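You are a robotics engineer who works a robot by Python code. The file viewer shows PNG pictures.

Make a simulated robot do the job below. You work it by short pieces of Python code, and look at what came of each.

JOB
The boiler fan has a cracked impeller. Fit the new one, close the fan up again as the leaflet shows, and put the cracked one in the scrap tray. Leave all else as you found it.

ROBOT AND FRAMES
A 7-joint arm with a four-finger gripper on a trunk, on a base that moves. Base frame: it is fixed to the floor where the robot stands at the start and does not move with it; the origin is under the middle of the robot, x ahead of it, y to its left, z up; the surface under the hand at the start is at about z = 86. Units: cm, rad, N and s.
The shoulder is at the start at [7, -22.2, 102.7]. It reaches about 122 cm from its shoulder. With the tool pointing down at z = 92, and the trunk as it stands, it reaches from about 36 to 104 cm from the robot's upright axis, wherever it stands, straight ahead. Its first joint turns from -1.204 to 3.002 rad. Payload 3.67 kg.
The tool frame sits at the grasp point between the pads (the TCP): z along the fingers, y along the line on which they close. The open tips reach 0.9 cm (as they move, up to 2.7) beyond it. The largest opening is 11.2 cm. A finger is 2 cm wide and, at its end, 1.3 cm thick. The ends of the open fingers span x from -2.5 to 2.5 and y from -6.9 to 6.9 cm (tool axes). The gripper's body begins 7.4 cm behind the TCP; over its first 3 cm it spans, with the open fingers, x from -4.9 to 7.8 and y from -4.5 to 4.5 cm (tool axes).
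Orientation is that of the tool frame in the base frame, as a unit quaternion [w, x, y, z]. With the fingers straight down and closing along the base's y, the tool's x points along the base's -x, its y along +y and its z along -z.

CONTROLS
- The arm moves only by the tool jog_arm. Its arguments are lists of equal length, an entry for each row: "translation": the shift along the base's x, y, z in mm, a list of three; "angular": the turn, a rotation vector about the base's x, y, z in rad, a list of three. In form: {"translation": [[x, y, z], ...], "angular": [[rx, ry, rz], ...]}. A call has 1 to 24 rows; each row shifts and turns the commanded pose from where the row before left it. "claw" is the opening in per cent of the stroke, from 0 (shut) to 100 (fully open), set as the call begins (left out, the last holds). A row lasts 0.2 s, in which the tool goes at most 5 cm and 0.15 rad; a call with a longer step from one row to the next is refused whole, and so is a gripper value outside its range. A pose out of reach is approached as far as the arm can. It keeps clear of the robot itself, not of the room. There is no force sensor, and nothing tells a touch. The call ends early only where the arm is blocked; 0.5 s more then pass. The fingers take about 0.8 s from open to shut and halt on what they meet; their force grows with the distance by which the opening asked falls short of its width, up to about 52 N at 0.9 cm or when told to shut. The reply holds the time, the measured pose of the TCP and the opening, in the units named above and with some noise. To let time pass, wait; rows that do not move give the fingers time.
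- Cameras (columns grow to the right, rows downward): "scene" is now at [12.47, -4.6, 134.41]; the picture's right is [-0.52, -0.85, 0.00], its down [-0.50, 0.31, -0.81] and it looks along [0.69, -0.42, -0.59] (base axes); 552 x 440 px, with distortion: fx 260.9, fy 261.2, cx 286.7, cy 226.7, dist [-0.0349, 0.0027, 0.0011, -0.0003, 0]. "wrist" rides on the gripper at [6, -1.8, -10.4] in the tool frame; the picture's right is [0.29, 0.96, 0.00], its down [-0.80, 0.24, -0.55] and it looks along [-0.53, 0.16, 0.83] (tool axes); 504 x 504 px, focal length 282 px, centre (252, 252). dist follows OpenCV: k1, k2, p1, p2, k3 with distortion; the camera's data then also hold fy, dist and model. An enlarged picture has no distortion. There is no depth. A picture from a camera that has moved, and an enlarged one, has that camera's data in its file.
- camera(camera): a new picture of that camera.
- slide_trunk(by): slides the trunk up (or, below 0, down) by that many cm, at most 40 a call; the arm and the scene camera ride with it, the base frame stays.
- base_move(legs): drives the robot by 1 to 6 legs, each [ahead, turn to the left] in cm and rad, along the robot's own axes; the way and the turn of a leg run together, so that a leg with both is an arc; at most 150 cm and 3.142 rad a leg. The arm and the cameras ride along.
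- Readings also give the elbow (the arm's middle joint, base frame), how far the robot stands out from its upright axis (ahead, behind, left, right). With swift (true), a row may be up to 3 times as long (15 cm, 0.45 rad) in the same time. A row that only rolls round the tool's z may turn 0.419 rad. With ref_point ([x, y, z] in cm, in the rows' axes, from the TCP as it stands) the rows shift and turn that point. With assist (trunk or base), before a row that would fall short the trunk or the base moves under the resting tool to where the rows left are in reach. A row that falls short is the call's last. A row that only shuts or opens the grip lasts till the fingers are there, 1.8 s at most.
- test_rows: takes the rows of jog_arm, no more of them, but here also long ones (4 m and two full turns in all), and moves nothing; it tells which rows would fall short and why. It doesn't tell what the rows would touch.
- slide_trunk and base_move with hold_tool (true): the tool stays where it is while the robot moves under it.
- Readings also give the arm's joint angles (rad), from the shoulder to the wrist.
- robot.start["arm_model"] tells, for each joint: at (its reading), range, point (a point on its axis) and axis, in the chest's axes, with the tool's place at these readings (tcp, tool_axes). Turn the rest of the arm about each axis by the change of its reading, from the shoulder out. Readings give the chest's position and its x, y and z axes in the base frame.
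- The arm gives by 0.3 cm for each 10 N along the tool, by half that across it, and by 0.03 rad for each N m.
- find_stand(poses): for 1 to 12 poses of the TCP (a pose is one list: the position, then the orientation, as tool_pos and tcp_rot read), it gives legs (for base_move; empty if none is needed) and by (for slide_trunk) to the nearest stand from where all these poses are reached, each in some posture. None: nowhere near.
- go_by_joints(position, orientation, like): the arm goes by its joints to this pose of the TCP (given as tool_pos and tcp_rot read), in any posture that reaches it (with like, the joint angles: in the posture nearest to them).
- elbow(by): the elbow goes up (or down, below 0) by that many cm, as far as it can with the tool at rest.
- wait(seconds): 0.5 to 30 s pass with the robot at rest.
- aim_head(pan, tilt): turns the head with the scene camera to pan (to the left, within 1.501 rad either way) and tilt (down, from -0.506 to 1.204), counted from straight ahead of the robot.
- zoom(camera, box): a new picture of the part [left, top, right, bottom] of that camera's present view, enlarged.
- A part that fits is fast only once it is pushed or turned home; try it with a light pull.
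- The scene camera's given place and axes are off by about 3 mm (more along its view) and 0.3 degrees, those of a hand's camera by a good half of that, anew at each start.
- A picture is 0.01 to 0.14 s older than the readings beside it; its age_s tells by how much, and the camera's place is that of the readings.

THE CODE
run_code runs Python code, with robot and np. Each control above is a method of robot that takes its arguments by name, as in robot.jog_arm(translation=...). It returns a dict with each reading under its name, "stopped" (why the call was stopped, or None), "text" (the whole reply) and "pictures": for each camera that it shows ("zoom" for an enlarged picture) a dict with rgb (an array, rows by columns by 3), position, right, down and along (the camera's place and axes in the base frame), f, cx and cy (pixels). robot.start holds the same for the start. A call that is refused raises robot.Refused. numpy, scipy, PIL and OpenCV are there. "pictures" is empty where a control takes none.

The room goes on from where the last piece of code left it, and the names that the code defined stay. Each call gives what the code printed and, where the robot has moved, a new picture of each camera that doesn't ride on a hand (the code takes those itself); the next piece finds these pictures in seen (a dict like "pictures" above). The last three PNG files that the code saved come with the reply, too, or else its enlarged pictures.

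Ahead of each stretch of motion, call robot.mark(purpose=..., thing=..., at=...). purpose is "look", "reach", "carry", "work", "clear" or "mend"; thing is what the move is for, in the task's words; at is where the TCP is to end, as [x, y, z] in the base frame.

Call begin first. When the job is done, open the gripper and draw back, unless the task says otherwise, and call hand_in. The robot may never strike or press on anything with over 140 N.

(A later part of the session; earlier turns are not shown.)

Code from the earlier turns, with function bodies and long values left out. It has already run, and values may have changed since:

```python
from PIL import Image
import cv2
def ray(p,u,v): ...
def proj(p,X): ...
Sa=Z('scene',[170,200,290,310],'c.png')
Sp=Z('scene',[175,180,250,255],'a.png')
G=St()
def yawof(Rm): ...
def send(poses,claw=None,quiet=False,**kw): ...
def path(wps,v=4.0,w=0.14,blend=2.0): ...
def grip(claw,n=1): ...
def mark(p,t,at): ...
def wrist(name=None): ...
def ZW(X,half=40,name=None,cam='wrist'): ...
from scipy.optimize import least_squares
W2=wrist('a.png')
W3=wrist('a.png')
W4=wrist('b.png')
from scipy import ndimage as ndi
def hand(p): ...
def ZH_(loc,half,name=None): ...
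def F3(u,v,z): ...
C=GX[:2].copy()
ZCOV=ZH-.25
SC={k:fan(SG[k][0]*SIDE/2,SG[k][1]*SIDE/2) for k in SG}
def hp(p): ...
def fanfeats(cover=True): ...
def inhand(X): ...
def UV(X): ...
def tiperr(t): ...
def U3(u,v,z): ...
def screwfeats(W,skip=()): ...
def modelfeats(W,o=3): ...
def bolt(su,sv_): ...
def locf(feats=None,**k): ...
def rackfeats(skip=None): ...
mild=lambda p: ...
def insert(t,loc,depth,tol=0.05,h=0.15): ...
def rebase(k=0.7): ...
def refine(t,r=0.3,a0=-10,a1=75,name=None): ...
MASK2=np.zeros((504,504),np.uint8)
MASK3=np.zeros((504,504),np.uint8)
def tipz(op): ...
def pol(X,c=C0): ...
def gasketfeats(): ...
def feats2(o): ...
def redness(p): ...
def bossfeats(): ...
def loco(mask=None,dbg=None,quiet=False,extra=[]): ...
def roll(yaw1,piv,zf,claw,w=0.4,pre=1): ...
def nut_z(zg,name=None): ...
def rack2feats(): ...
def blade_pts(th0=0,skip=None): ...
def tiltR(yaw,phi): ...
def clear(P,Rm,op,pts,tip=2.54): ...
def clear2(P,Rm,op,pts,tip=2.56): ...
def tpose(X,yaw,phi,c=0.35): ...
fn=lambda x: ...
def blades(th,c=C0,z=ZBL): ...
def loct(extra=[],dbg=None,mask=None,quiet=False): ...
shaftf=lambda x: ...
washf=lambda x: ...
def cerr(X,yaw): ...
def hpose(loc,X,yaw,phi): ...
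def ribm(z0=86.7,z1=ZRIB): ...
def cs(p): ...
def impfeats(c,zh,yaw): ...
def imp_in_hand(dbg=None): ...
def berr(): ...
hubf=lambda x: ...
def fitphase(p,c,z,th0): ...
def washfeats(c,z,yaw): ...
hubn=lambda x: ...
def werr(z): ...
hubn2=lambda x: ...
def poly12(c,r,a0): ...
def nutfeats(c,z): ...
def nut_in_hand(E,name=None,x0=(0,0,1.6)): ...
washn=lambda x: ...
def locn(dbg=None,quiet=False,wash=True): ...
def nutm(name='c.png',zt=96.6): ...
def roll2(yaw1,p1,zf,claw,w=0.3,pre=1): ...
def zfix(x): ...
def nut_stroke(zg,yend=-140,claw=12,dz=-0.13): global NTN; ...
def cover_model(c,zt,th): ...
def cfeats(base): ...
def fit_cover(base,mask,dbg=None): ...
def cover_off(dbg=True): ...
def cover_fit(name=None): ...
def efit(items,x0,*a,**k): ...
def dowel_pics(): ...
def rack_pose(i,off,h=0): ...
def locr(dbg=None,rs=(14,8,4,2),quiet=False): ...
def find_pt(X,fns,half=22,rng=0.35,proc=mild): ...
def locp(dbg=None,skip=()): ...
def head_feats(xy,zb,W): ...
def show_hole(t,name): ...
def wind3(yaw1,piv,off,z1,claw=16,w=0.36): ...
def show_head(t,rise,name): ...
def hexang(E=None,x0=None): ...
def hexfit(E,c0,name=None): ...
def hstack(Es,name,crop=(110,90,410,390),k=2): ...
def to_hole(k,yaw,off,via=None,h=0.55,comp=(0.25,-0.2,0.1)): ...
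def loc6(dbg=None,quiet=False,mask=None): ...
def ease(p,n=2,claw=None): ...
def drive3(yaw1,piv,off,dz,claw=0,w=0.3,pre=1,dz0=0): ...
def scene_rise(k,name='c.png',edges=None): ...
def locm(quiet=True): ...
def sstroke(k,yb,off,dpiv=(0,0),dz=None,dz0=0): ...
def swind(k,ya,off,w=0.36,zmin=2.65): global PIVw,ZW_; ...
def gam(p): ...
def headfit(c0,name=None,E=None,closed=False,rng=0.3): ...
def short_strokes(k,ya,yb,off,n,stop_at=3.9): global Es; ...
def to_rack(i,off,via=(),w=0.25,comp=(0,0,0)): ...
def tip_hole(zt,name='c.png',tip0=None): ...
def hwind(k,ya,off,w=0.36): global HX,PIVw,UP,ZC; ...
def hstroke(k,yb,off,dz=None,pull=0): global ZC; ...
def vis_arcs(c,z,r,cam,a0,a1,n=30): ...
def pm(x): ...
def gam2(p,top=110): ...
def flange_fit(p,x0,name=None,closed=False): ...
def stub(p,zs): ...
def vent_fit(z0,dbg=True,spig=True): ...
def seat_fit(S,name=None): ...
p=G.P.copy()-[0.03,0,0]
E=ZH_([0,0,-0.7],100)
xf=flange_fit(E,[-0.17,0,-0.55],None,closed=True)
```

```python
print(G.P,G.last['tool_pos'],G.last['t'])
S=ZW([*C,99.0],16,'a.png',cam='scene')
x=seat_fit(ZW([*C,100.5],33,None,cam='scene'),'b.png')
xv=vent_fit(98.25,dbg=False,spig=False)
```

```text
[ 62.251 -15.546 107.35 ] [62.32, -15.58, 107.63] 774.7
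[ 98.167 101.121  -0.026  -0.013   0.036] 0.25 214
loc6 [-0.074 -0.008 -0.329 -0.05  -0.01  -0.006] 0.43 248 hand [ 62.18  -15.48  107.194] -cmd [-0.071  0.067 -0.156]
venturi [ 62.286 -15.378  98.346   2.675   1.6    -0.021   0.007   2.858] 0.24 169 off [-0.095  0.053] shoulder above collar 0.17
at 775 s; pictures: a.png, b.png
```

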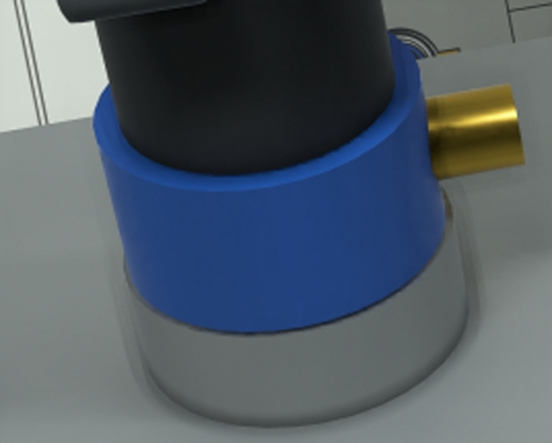

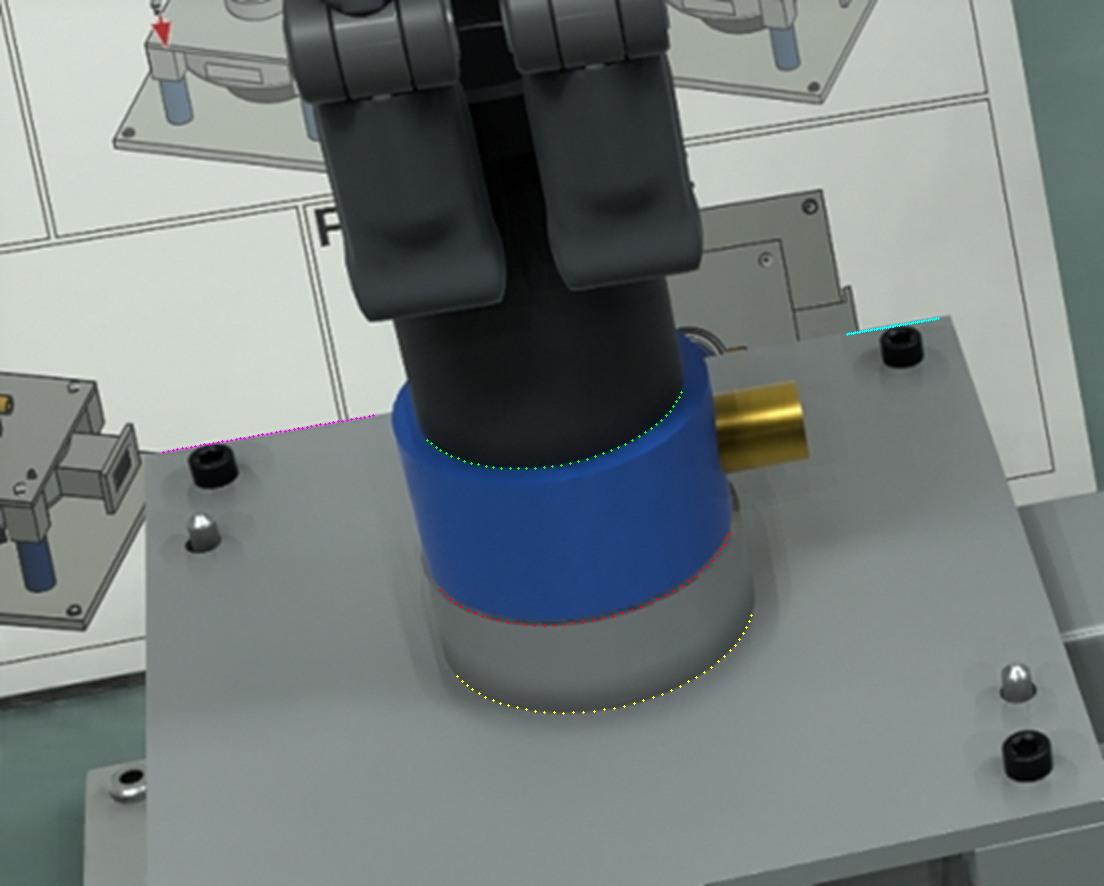

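```python
for nm,p in (('W2',W2),('W3',W3),('W4',W4)):
    P,Rt=hand(p); print(nm,P,yawof(Rt))
x2=flange_fit(W2,[-0.07,0,-0.7],None,closed=True); x3=flange_fit(W3,[-0.07,0,-0.7],None,closed=True); x4=flange_fit(W4,[-0.07,0,-0.7],None,closed=True)
def shift_px(a,b,c,h=12,k=8):
    A=cv2.cvtColor(a['rgb'],cv2.COLOR_RGB2GRAY).astype(np.float32); B=cv2.cvtColor(b['rgb'],cv2.COLOR_RGB2GRAY).astype(np.float32)
    yy,xx=np.mgrid[c[1]-h:c[1]+h+1,c[0]-h:c[0]+h+1].astype(float); A=ndi.gaussian_filter(A,0.8); B=ndi.gaussian_filter(B,0.8)
    ta=A[yy.astype(int),xx.astype(int)]
    f=lambda d:(ndi.map_coordinates(B,[yy+d[1],xx+d[0]],order=3)*d[2]+d[3]-ta).ravel()
    return least_squares(f,[0.1,0.1,1,0],loss='soft_l1',f_scale=4).x[:2]
for nm,c in (('screw BR',(179,32)),('screw FR',(371,101)),('dowel',(345,88)),('base bolt',(385,57)),('leaflet',(62,50)),('stub',(268,125)),('flange near',(252,290)),('flange far',(252,198))):
    print(nm,shift_px(W2,W3,c).round(2))
Image.fromarray(np.hstack([cv2.resize(mild(p)['rgb'][90:310,150:350],None,fx=3,fy=3,interpolation=cv2.INTER_CUBIC) for p in (W2,W3)])).save('a.png')
```

```text
W2 [ 62.359 -15.57  107.328] 76.41121269845291
W3 [ 62.357 -15.583 107.343] 76.41030275351
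W4 [ 62.376 -15.642 111.366] 76.42401169044787
flange [-0.085 -0.002 -0.706  2.133] 0.23 127
flange [-0.066 -0.036 -0.702  2.128] 0.19 126
flange [-0.067 -0.035 -0.7    2.127] 0.23 125
screw BR [-0.02 -0.58]
screw FR [-0.01 -0.53]
dowel [-0.05 -0.57]
base bolt [-0.02 -0.39]
leaflet [-0.01 -0.43]
stub [-0.04  0.1 ]
flange near [ 0.04 -0.29]
flange far [ 0.01 -0.3 ]
at 775 s; pictures: a.png
```

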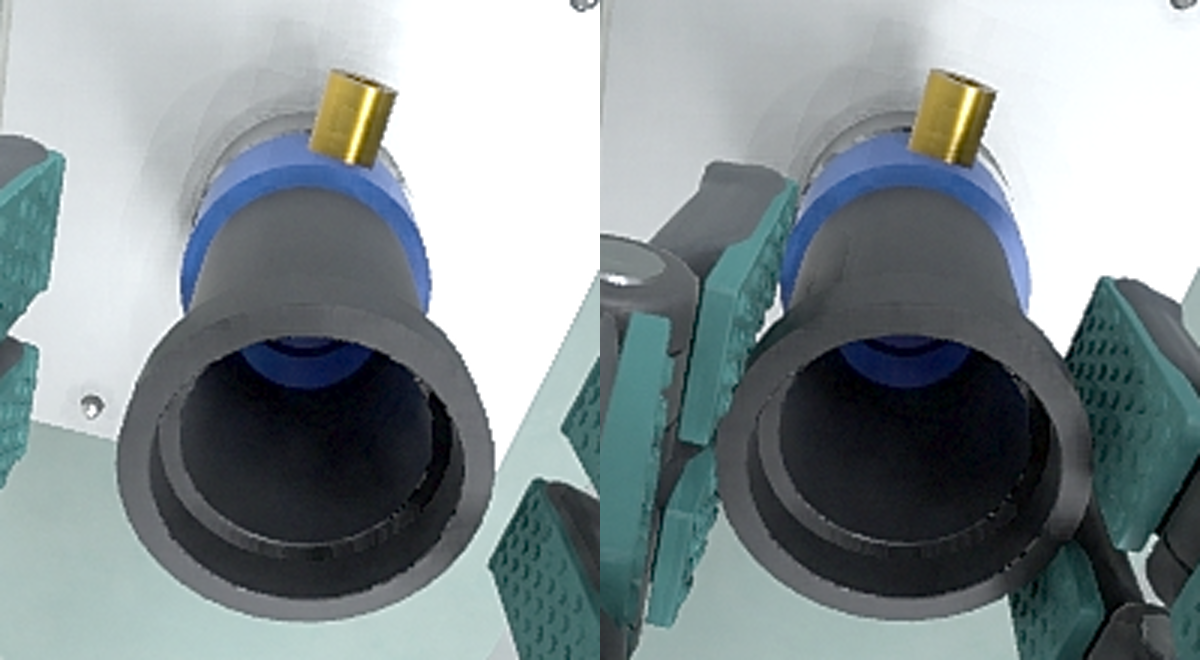

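```python
mark('work','pipe with venturi',[62.35,-15.55,107.65])
r=send([(G.P+[0,0,0.05],G.R),(G.P+[0,0,0.1],G.R)])
x=seat_fit(ZW([*C,100.5],33,None,cam='scene'))
S=ZW([*C,99.0],16,'a.png',cam='scene')
h=hp(wrist())
def onx(p,u,v,xx):
    o,d=ray(p,u,v); return o+d*(xx-o[0])/d[0]
print('proximal pad edge',onx(h,372,251,2.5),onx(h,413,335,2.5))
```

```text
t 775.3 P [ 62.26 -15.74 107.62] dP [ 0.009 -0.194  0.17 ] dR [ 0.001 -0.004 -0.005] yaw 76.2 open 4.83 j [2.386, 0.763, 1.119, 1.96, -0.995, -1.51, -0.284] 
[ 98.198 101.195  -0.009   0.     -0.004] 0.25 207
proximal pad edge [ 2.5    3.071 -3.167] [ 2.5    2.724 -6.455]
at 775 s; pictures: scene, a.png
```

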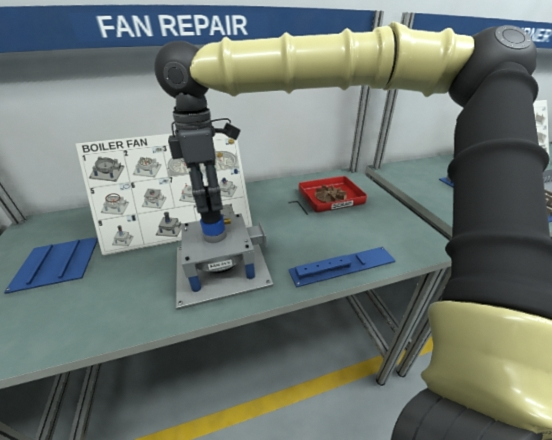

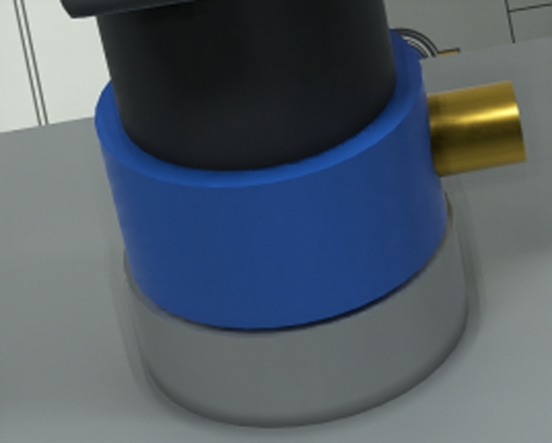

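```python
mark('mend','venturi',[*C,102.0])
r=send([(np.r_[G.P[:2],107.18],G.R)],None,True)
p=G.P.copy(); q=np.array([62.32,-15.42,101.8])
r=send([(p,G.R),(p,G.R)]+[(p+(q-p)*f,G.R) for f in (0.12,0.38,0.66,0.88,1.0)],62)
loc6(mask=MASK2); print(inhand([*C,101.05]))
W=wrist('w.png'); S=ZW([*C,103],42,'b.png',cam='scene')
```

```text
t 777.8 P [ 62.33 -15.59 101.97] dP [ 0.01 -0.17  0.17] dR [ 0.001 -0.004 -0.005] yaw 76.2 open 6.96 j [2.339, 0.77, 1.079, 2.016, -1.059, -1.431, -0.255] 
loc6 [-0.022 -0.054  0.047 -0.001  0.008  0.012] 0.36 182 hand [ 62.323 -15.46  101.98 ] -cmd [ 0.003 -0.04   0.18 ]
[-0.039 -0.046  0.93 ]
at 778 s; pictures: scene, w.png, b.png
```

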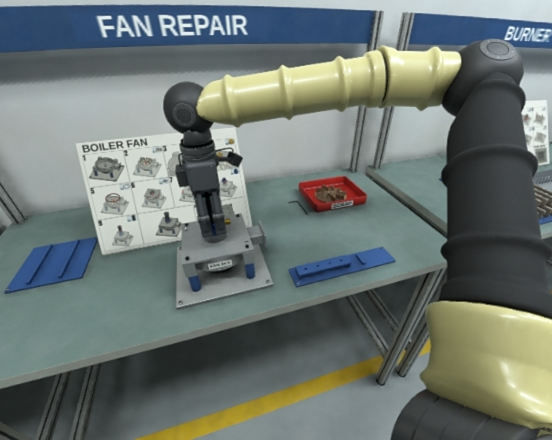

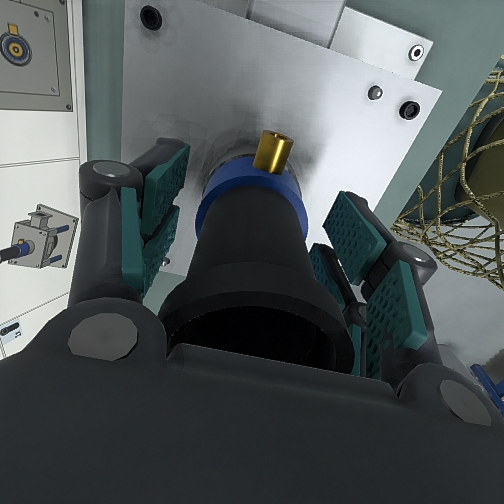

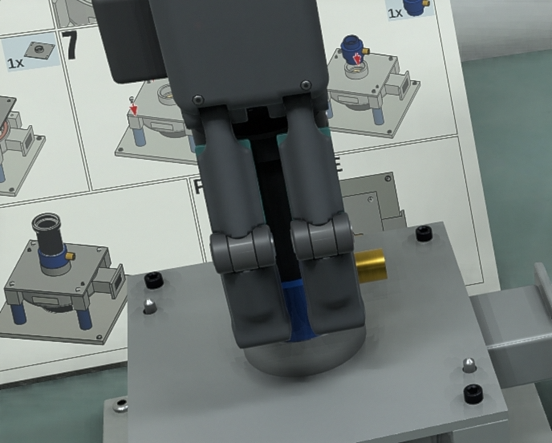

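```python
def stub_scene():
    """centre of the brass stub relative to the cover's back-right screw, cm along the picture's right and up"""
    S=ZW([*C,99.5],30,None,cam='scene'); im=S['rgb'].astype(float); Sc=cs(S)
    w=np.clip((im[...,0]-im[...,2]-10)/25,0,1); lab,n=ndi.label(ndi.binary_closing(w>0.2,iterations=2))
    u0,v0=proj(Sc,F3(0,-3.5,100.3))[0]; cms=ndi.center_of_mass(lab>0,lab,range(1,n+1))
    i=max(range(n),key=lambda i:(lab==i+1).sum()*(np.hypot(cms[i][0]-v0,cms[i][1]-u0)<80))+1
    m=ndi.binary_dilation(lab==i,iterations=2); ww=w*m; col=np.where(ww.sum(0)>3)[0]; ww[:,:col.max()-28]=0
    v,u=ndi.center_of_mass(ww); ur=col.max()
    ub,vb=proj(Sc,np.array([*SC['BR'],ZCOV+.25]))[0]; ub,vb=int(ub),int(vb); g=im[vb-18:vb+19,ub-18:ub+19].mean(2); vv,uu=ndi.center_of_mass(np.clip((70-g)/25,0,1))
    k=62/S['f']; out=np.array([(u-(ub-18+uu))*k,-(v-(vb-18+vv))*k/0.82]); print('stub',out.round(3)); return out
s_open=stub_scene()
r=grip(36,1); s_grip=stub_scene(); loc6(mask=MASK3); H_seat=G.H.copy()
W=wrist('w.png')
if 4.5<r['opening']<5.3:
    p=G.P.copy(); r=send([(p+[0,0,z],G.R) for z in (0.4,1.3,2.1)])
    s_up=stub_scene(); loc6(mask=MASK3); S=ZW([*C,99.5],24,'b.png',cam='scene'); E=ZH_([1.5,0,3],70,'a.png')
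```

```text
stub [-2.184 -1.745]
t 778.6 P [ 62.27 -15.44 102.11] dP [-0.05 -0.02  0.31] dR [ 0.003 -0.    -0.005] yaw 76.2 open 4.93 j [2.339, 0.77, 1.08, 2.014, -1.056, -1.431, -0.255] 
stub [-2.159 -1.741]
loc6 [ 0.052  0.007  0.019  0.004 -0.013  0.017] 0.46 217 hand [ 62.331 -15.417 102.041] -cmd [0.011 0.003 0.241]
t 779.6 P [ 62.35 -15.45 104.09] dP [ 0.03 -0.03  0.19] dR [ 0.004 -0.002 -0.005] yaw 76.2 open 4.93 j [2.361, 0.763, 1.087, 1.995, -1.03, -1.454, -0.267] 
stub [-2.467  0.398]
loc6 [ 0.003 -0.014 -0.067  0.008 -0.015  0.005] 0.42 223 hand [ 62.396 -15.419 104.017] -cmd [0.076 0.001 0.117]
at 780 s; pictures: scene, w.png, b.png, a.png
```

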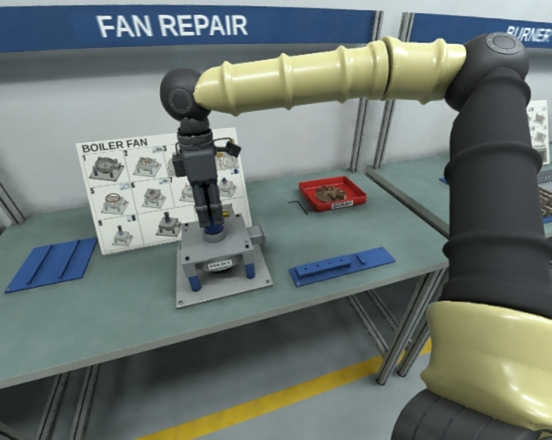

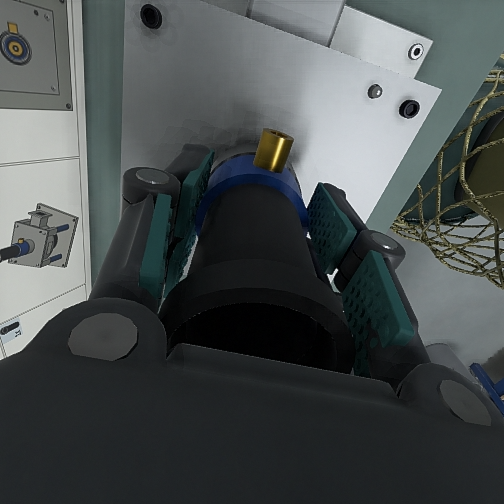

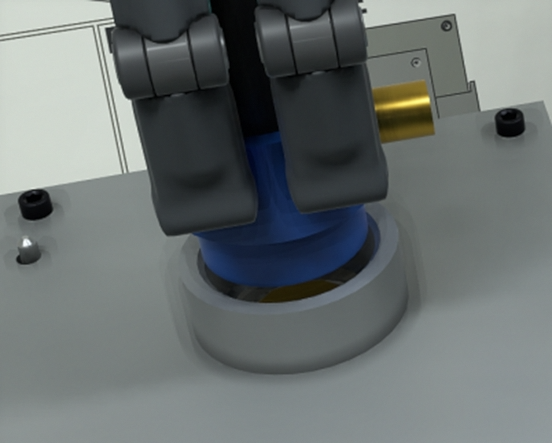

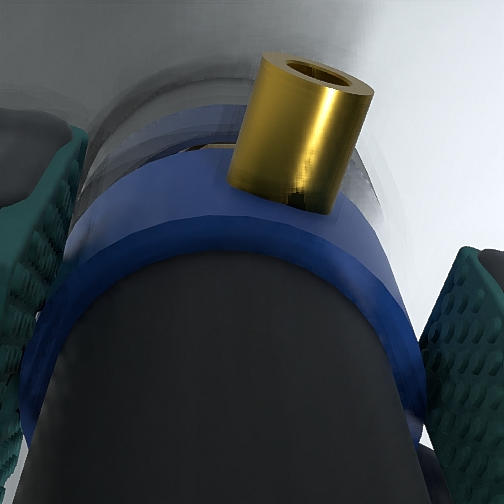

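```python
mark('work','venturi',[*C,102.0])
p=G.P.copy()
r=send([(np.r_[p[:2]+[dx,0],z],G.R) for z,dx in ((103.5,0),(102.8,0),(102.1,0),(101.5,0.03),(100.9,0.08),(100.45,0.12),(100.45,0.12))])
s_press=stub_scene(); loc6(mask=MASK3); S=ZW([*C,99.5],24,'b.png',cam='scene'); E=ZH_([1.5,0,3],70,'a.png')
```

```text
t 781.0 P [ 62.36 -15.53 102.05] dP [-0.08 -0.11  1.6 ] dR [ 0.002  0.001 -0.005] yaw 76.2 open 4.93 j [2.337, 0.764, 1.073, 2.009, -1.054, -1.429, -0.262] 
stub [-2.185 -1.678]
loc6 [-0.005  0.078 -0.011  0.005  0.008  0.015] 0.48 221 hand [ 62.41  -15.435 102.034] -cmd [-0.03  -0.015  1.584]
at 781 s; pictures: scene, b.png, a.png
```

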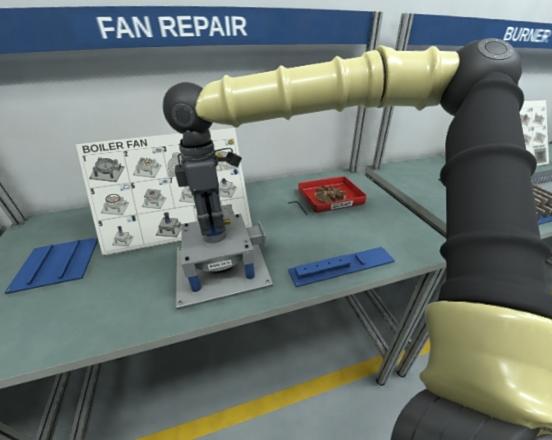

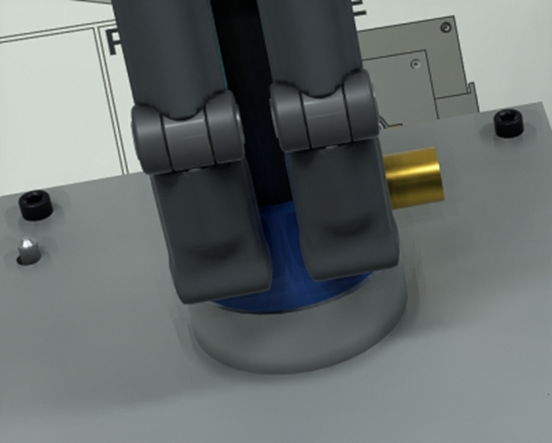

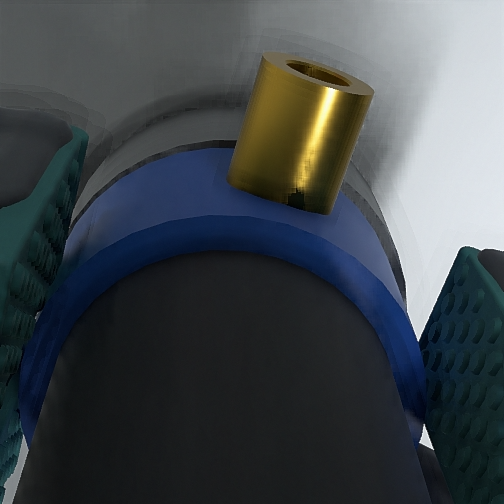

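```python
r=send([(np.r_[p[:2]+[dx,0],z],G.R) for z,dx in ((100.9,0.08),(101.4,0.04),(101.75,0.01),(101.92,0.0),(102.02,0.0))])
s_pull=stub_scene(); loc6(mask=MASK3); S=ZW([*C,99.5],24,'b.png',cam='scene'); E=ZH_([1.5,0,3],70,'a.png')
```

```text
t 782.4 P [ 62.39 -15.47 102.34] dP [ 0.07 -0.05  0.32] dR [ 0.002  0.001 -0.005] yaw 76.2 open 4.93 j [2.337, 0.768, 1.084, 2.011, -1.054, -1.438, -0.257] 
stub [-2.189 -1.524]
loc6 [ 0.037 -0.078  0.059  0.001 -0.013 -0.003] 0.46 206 hand [ 62.403 -15.442 102.191] -cmd [ 0.083 -0.022  0.171]
at 782 s; pictures: scene, b.png, a.png
```

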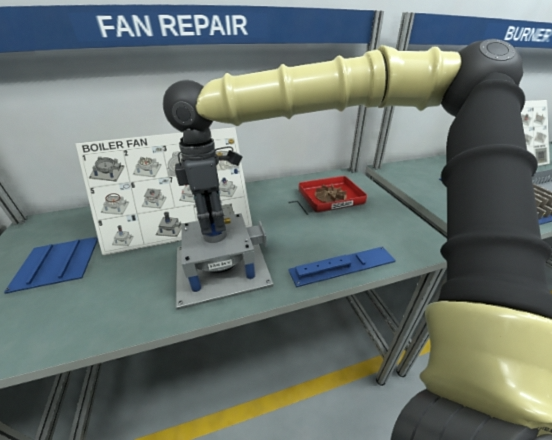

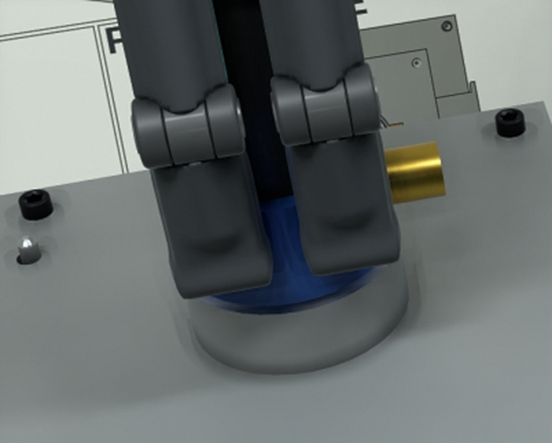

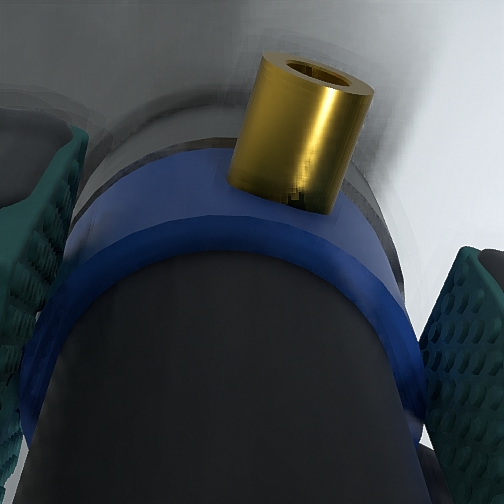

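```python
mark('work','venturi',[*C,102.0])
r=send([(np.r_[p[:2],z],G.R) for z in (102.5,103.3,103.85)],None,True)
loc6(mask=MASK3); print(G.H[:2]-C)
if np.hypot(*(G.H[:2]-C))<0.13:
    r=send([(np.r_[p[:2]+[dx,0],z],G.R) for z,dx in ((103.5,0),(102.8,0),(102.1,0),(101.4,0.03),(100.7,0.09),(100.7,0.09),(101.2,0.05),(101.62,0.01))])
    s_=stub_scene(); loc6(mask=MASK3); S=ZW([*C,99.5],24,'b.png',cam='scene')
```

```text
loc6 [-0.012 -0.003 -0.005 -0.006  0.005  0.018] 0.37 230 hand [ 62.491 -15.348 104.101] -cmd [0.171 0.072 0.251]
[0.111 0.083]
at 783 s; pictures: scene, 3480_zoom.png, 3481_zoom.png, 3482_zoom.png
```

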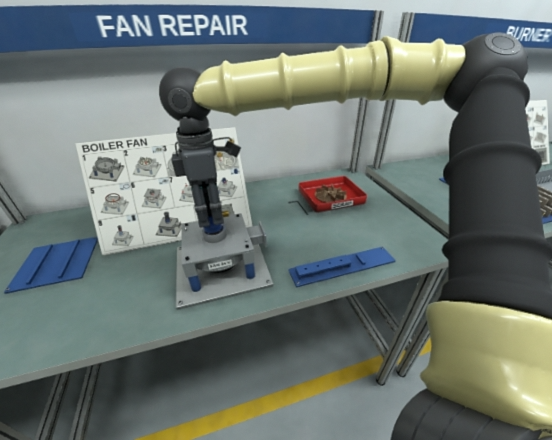

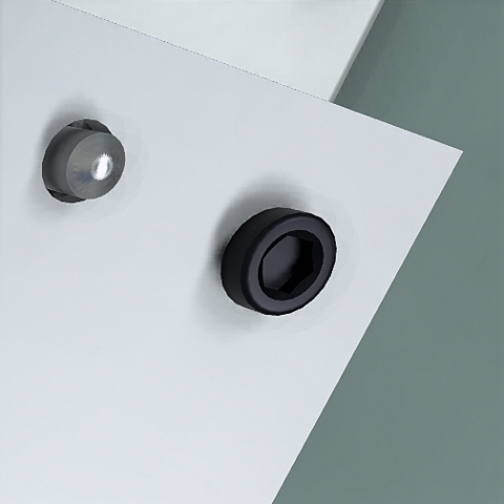

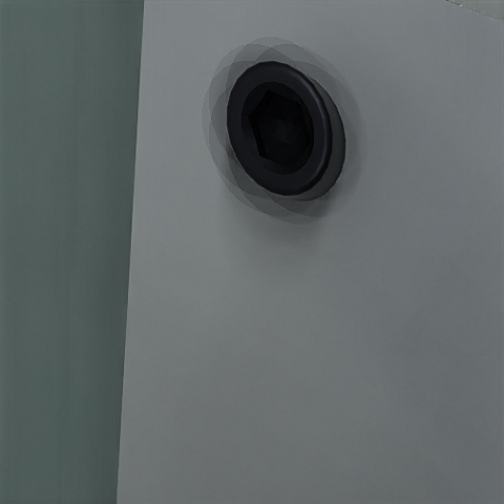

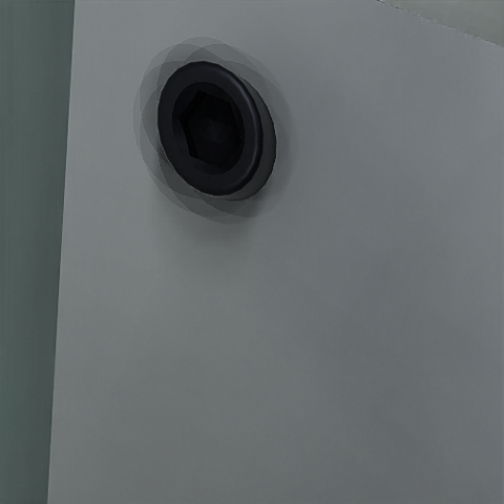

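```python
p2=p[:2]-np.array([0.07,0.06])
r=send([(np.r_[p2+[dx,0],z],G.R) for z,dx in ((103.7,0),(103.2,0),(102.6,0),(102.0,0),(101.4,0.03),(100.7,0.09),(100.7,0.09),(101.2,0.05),(101.6,0.01))])
s_=stub_scene(); loc6(mask=MASK3); S=ZW([*C,99.5],24,'b.png',cam='scene')
```

```text
t 785.3 P [ 62.37 -15.55 102.07] dP [ 0.11 -0.07  0.47] dR [ 0.003 -0.    -0.007] yaw 76.1 open 4.93 j [2.339, 0.77, 1.079, 2.014, -1.056, -1.433, -0.257] 
stub [-2.129 -1.712]
loc6 [-0.084  0.118  0.02   0.01   0.004  0.02 ] 0.5 228 hand [ 62.34  -15.457 102.034] -cmd [0.08  0.023 0.434]
at 785 s; pictures: scene, b.png
```

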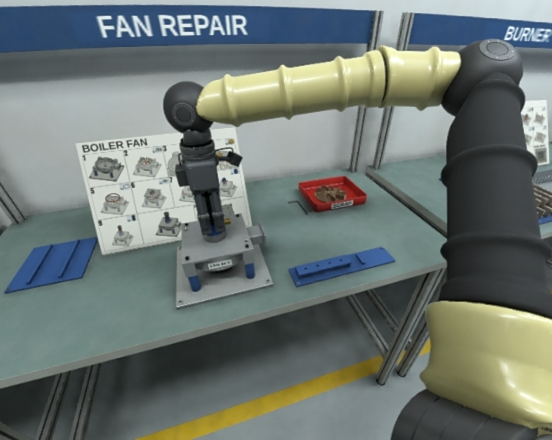

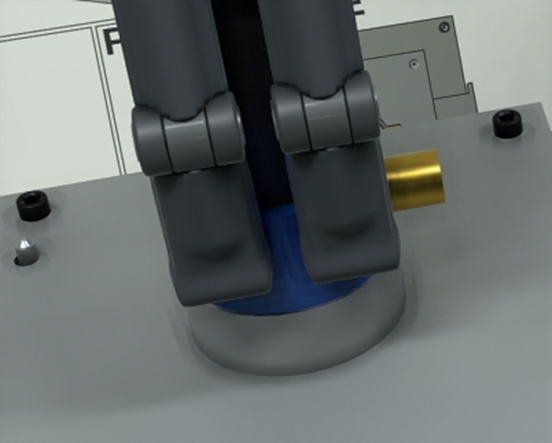

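```python
end=np.array([57.0,-6.0,121.0])
mark('clear','pipe with venturi',end)
p=G.P.copy()
ps=[(p,G.R),(p+[0,0,0.1],G.R),(p+[0,0,0.2],G.R)]; G_P=G.P; G.P=p+[0,0,0.2]
ps+=path([(np.r_[p[:2],114.0],None),(end,None)],v=3.5); G.P=G_P
r=send(ps,100)
S=ZW([*C,101],52,'a.png',cam='scene')
seat_fit(ZW([*C,100.5],33,None,cam='scene'))
W=wrist('w.png')
b=ZW([76.28,-62.7,88],45,'b.png',cam='scene')
```

```text
t 788.9 P [ 57.22  -6.14 121.22] dP [ 0.22 -0.14  0.22] dR [ 0.003  0.002 -0.003] yaw 76.4 open 11.19 j [2.513, 0.59, 1.237, 1.838, -0.778, -1.616, -0.204] 
[ 98.22  101.073   0.005  -0.004  -0.005] 0.25 210
at 789 s; pictures: scene, a.png, w.png, b.png
```

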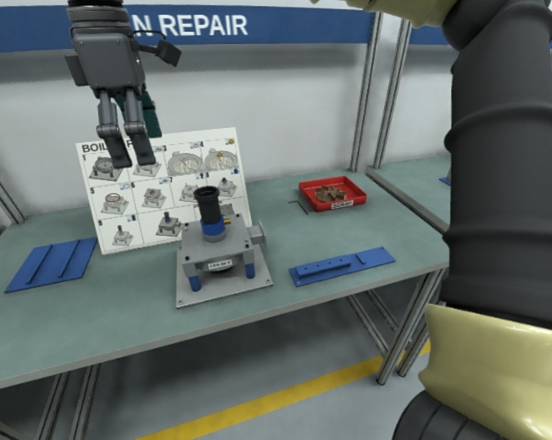

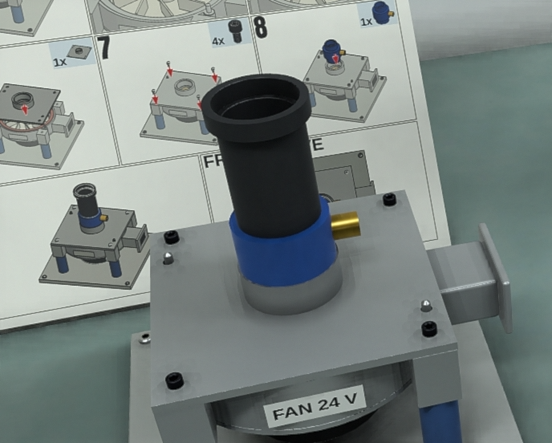

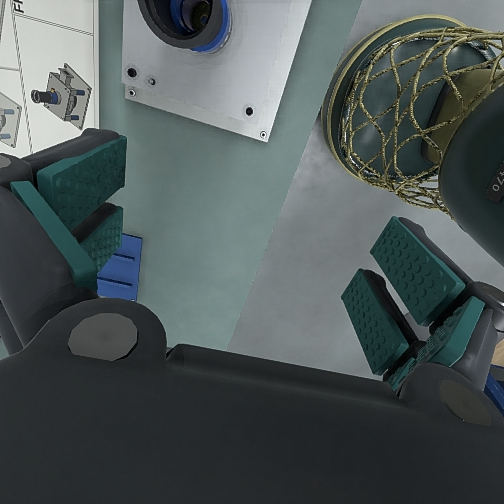

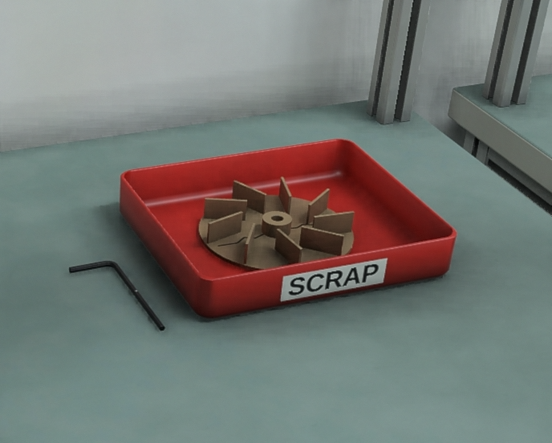

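```python
def warp_to(src,dst,z):
    H,Wd=dst['rgb'].shape[:2]; uu,vv=np.meshgrid(np.arange(Wd),np.arange(H))
    d=(uu[...,None]-dst['cx'])/dst['f']*np.array(dst['right'])+(vv[...,None]-dst['cy'])/dst['f']*np.array(dst['down'])+np.array(dst['along'])
    o=np.array(dst['position']); X=o+d*((z-o[2])/d[...,2])[...,None]; q=proj(src,X.reshape(-1,3)).reshape(H,Wd,2).astype(np.float32)
    return cv2.remap(src['rgb'],q[...,0],q[...,1],cv2.INTER_CUBIC)
N=ZW([*C,99],44,None,cam='scene')
Image.fromarray(np.hstack([warp_to(Sa,N,97),warp_to(Sp,N,97),N['rgb']])).save('a.png')
now=robot.camera(camera='scene')['pictures']['scene']
Image.fromarray(np.hstack([robot.start['pictures']['scene']['rgb'],now['rgb']])).save('b.png')
ims=[]
for k in ('FL','BL','BR','FR'):
    t=np.array([*SC[k],ZCOV]); ims.append(ZW(t,8,None,cam='scene')['rgb'][80:360,130:430])
Image.fromarray(np.hstack(ims)).save('c.png')
```

```text
at 789 s; pictures: a.png, b.png, c.png
```

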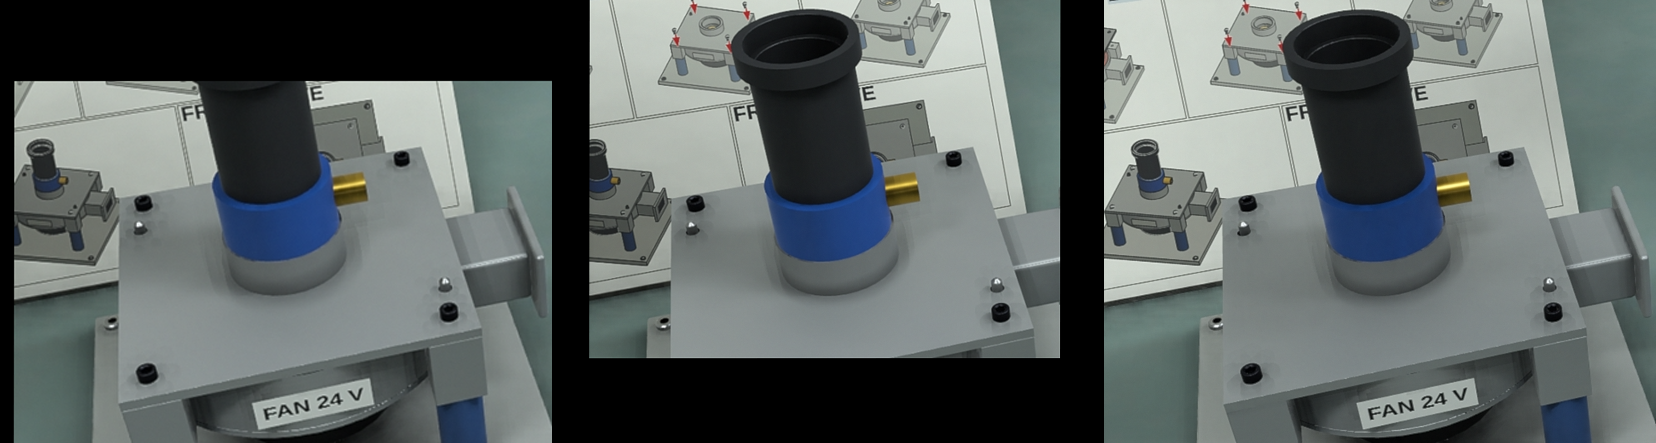

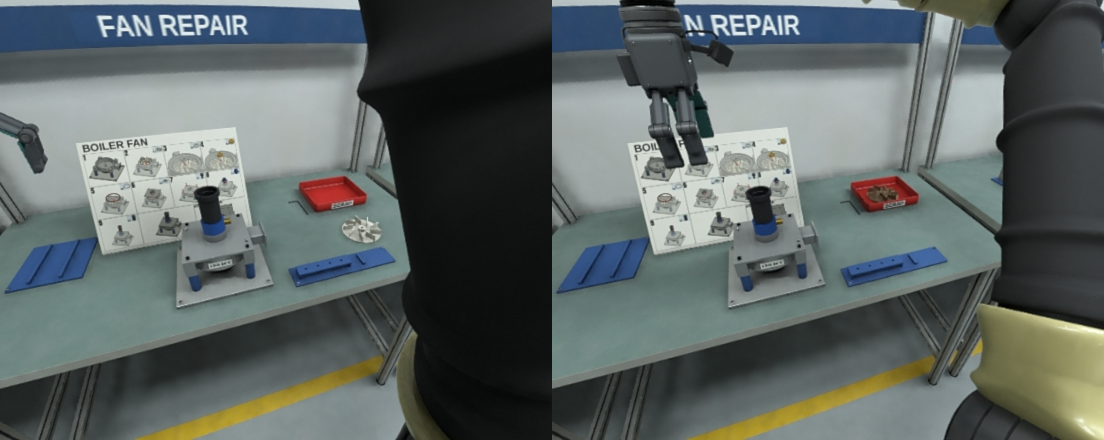

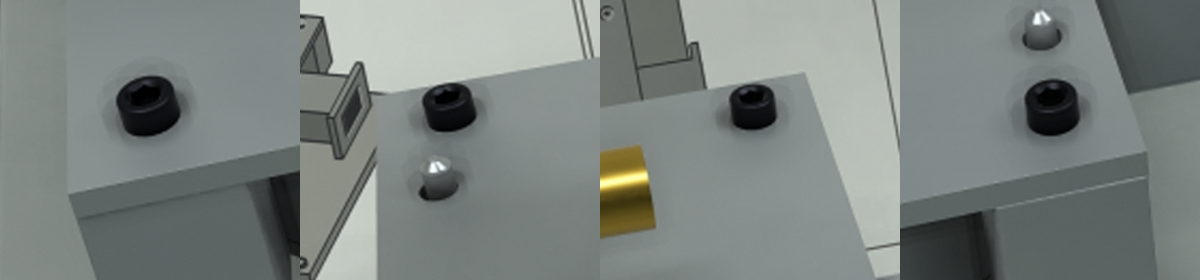

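Request:
hand_in()

```text
Handed in.
```

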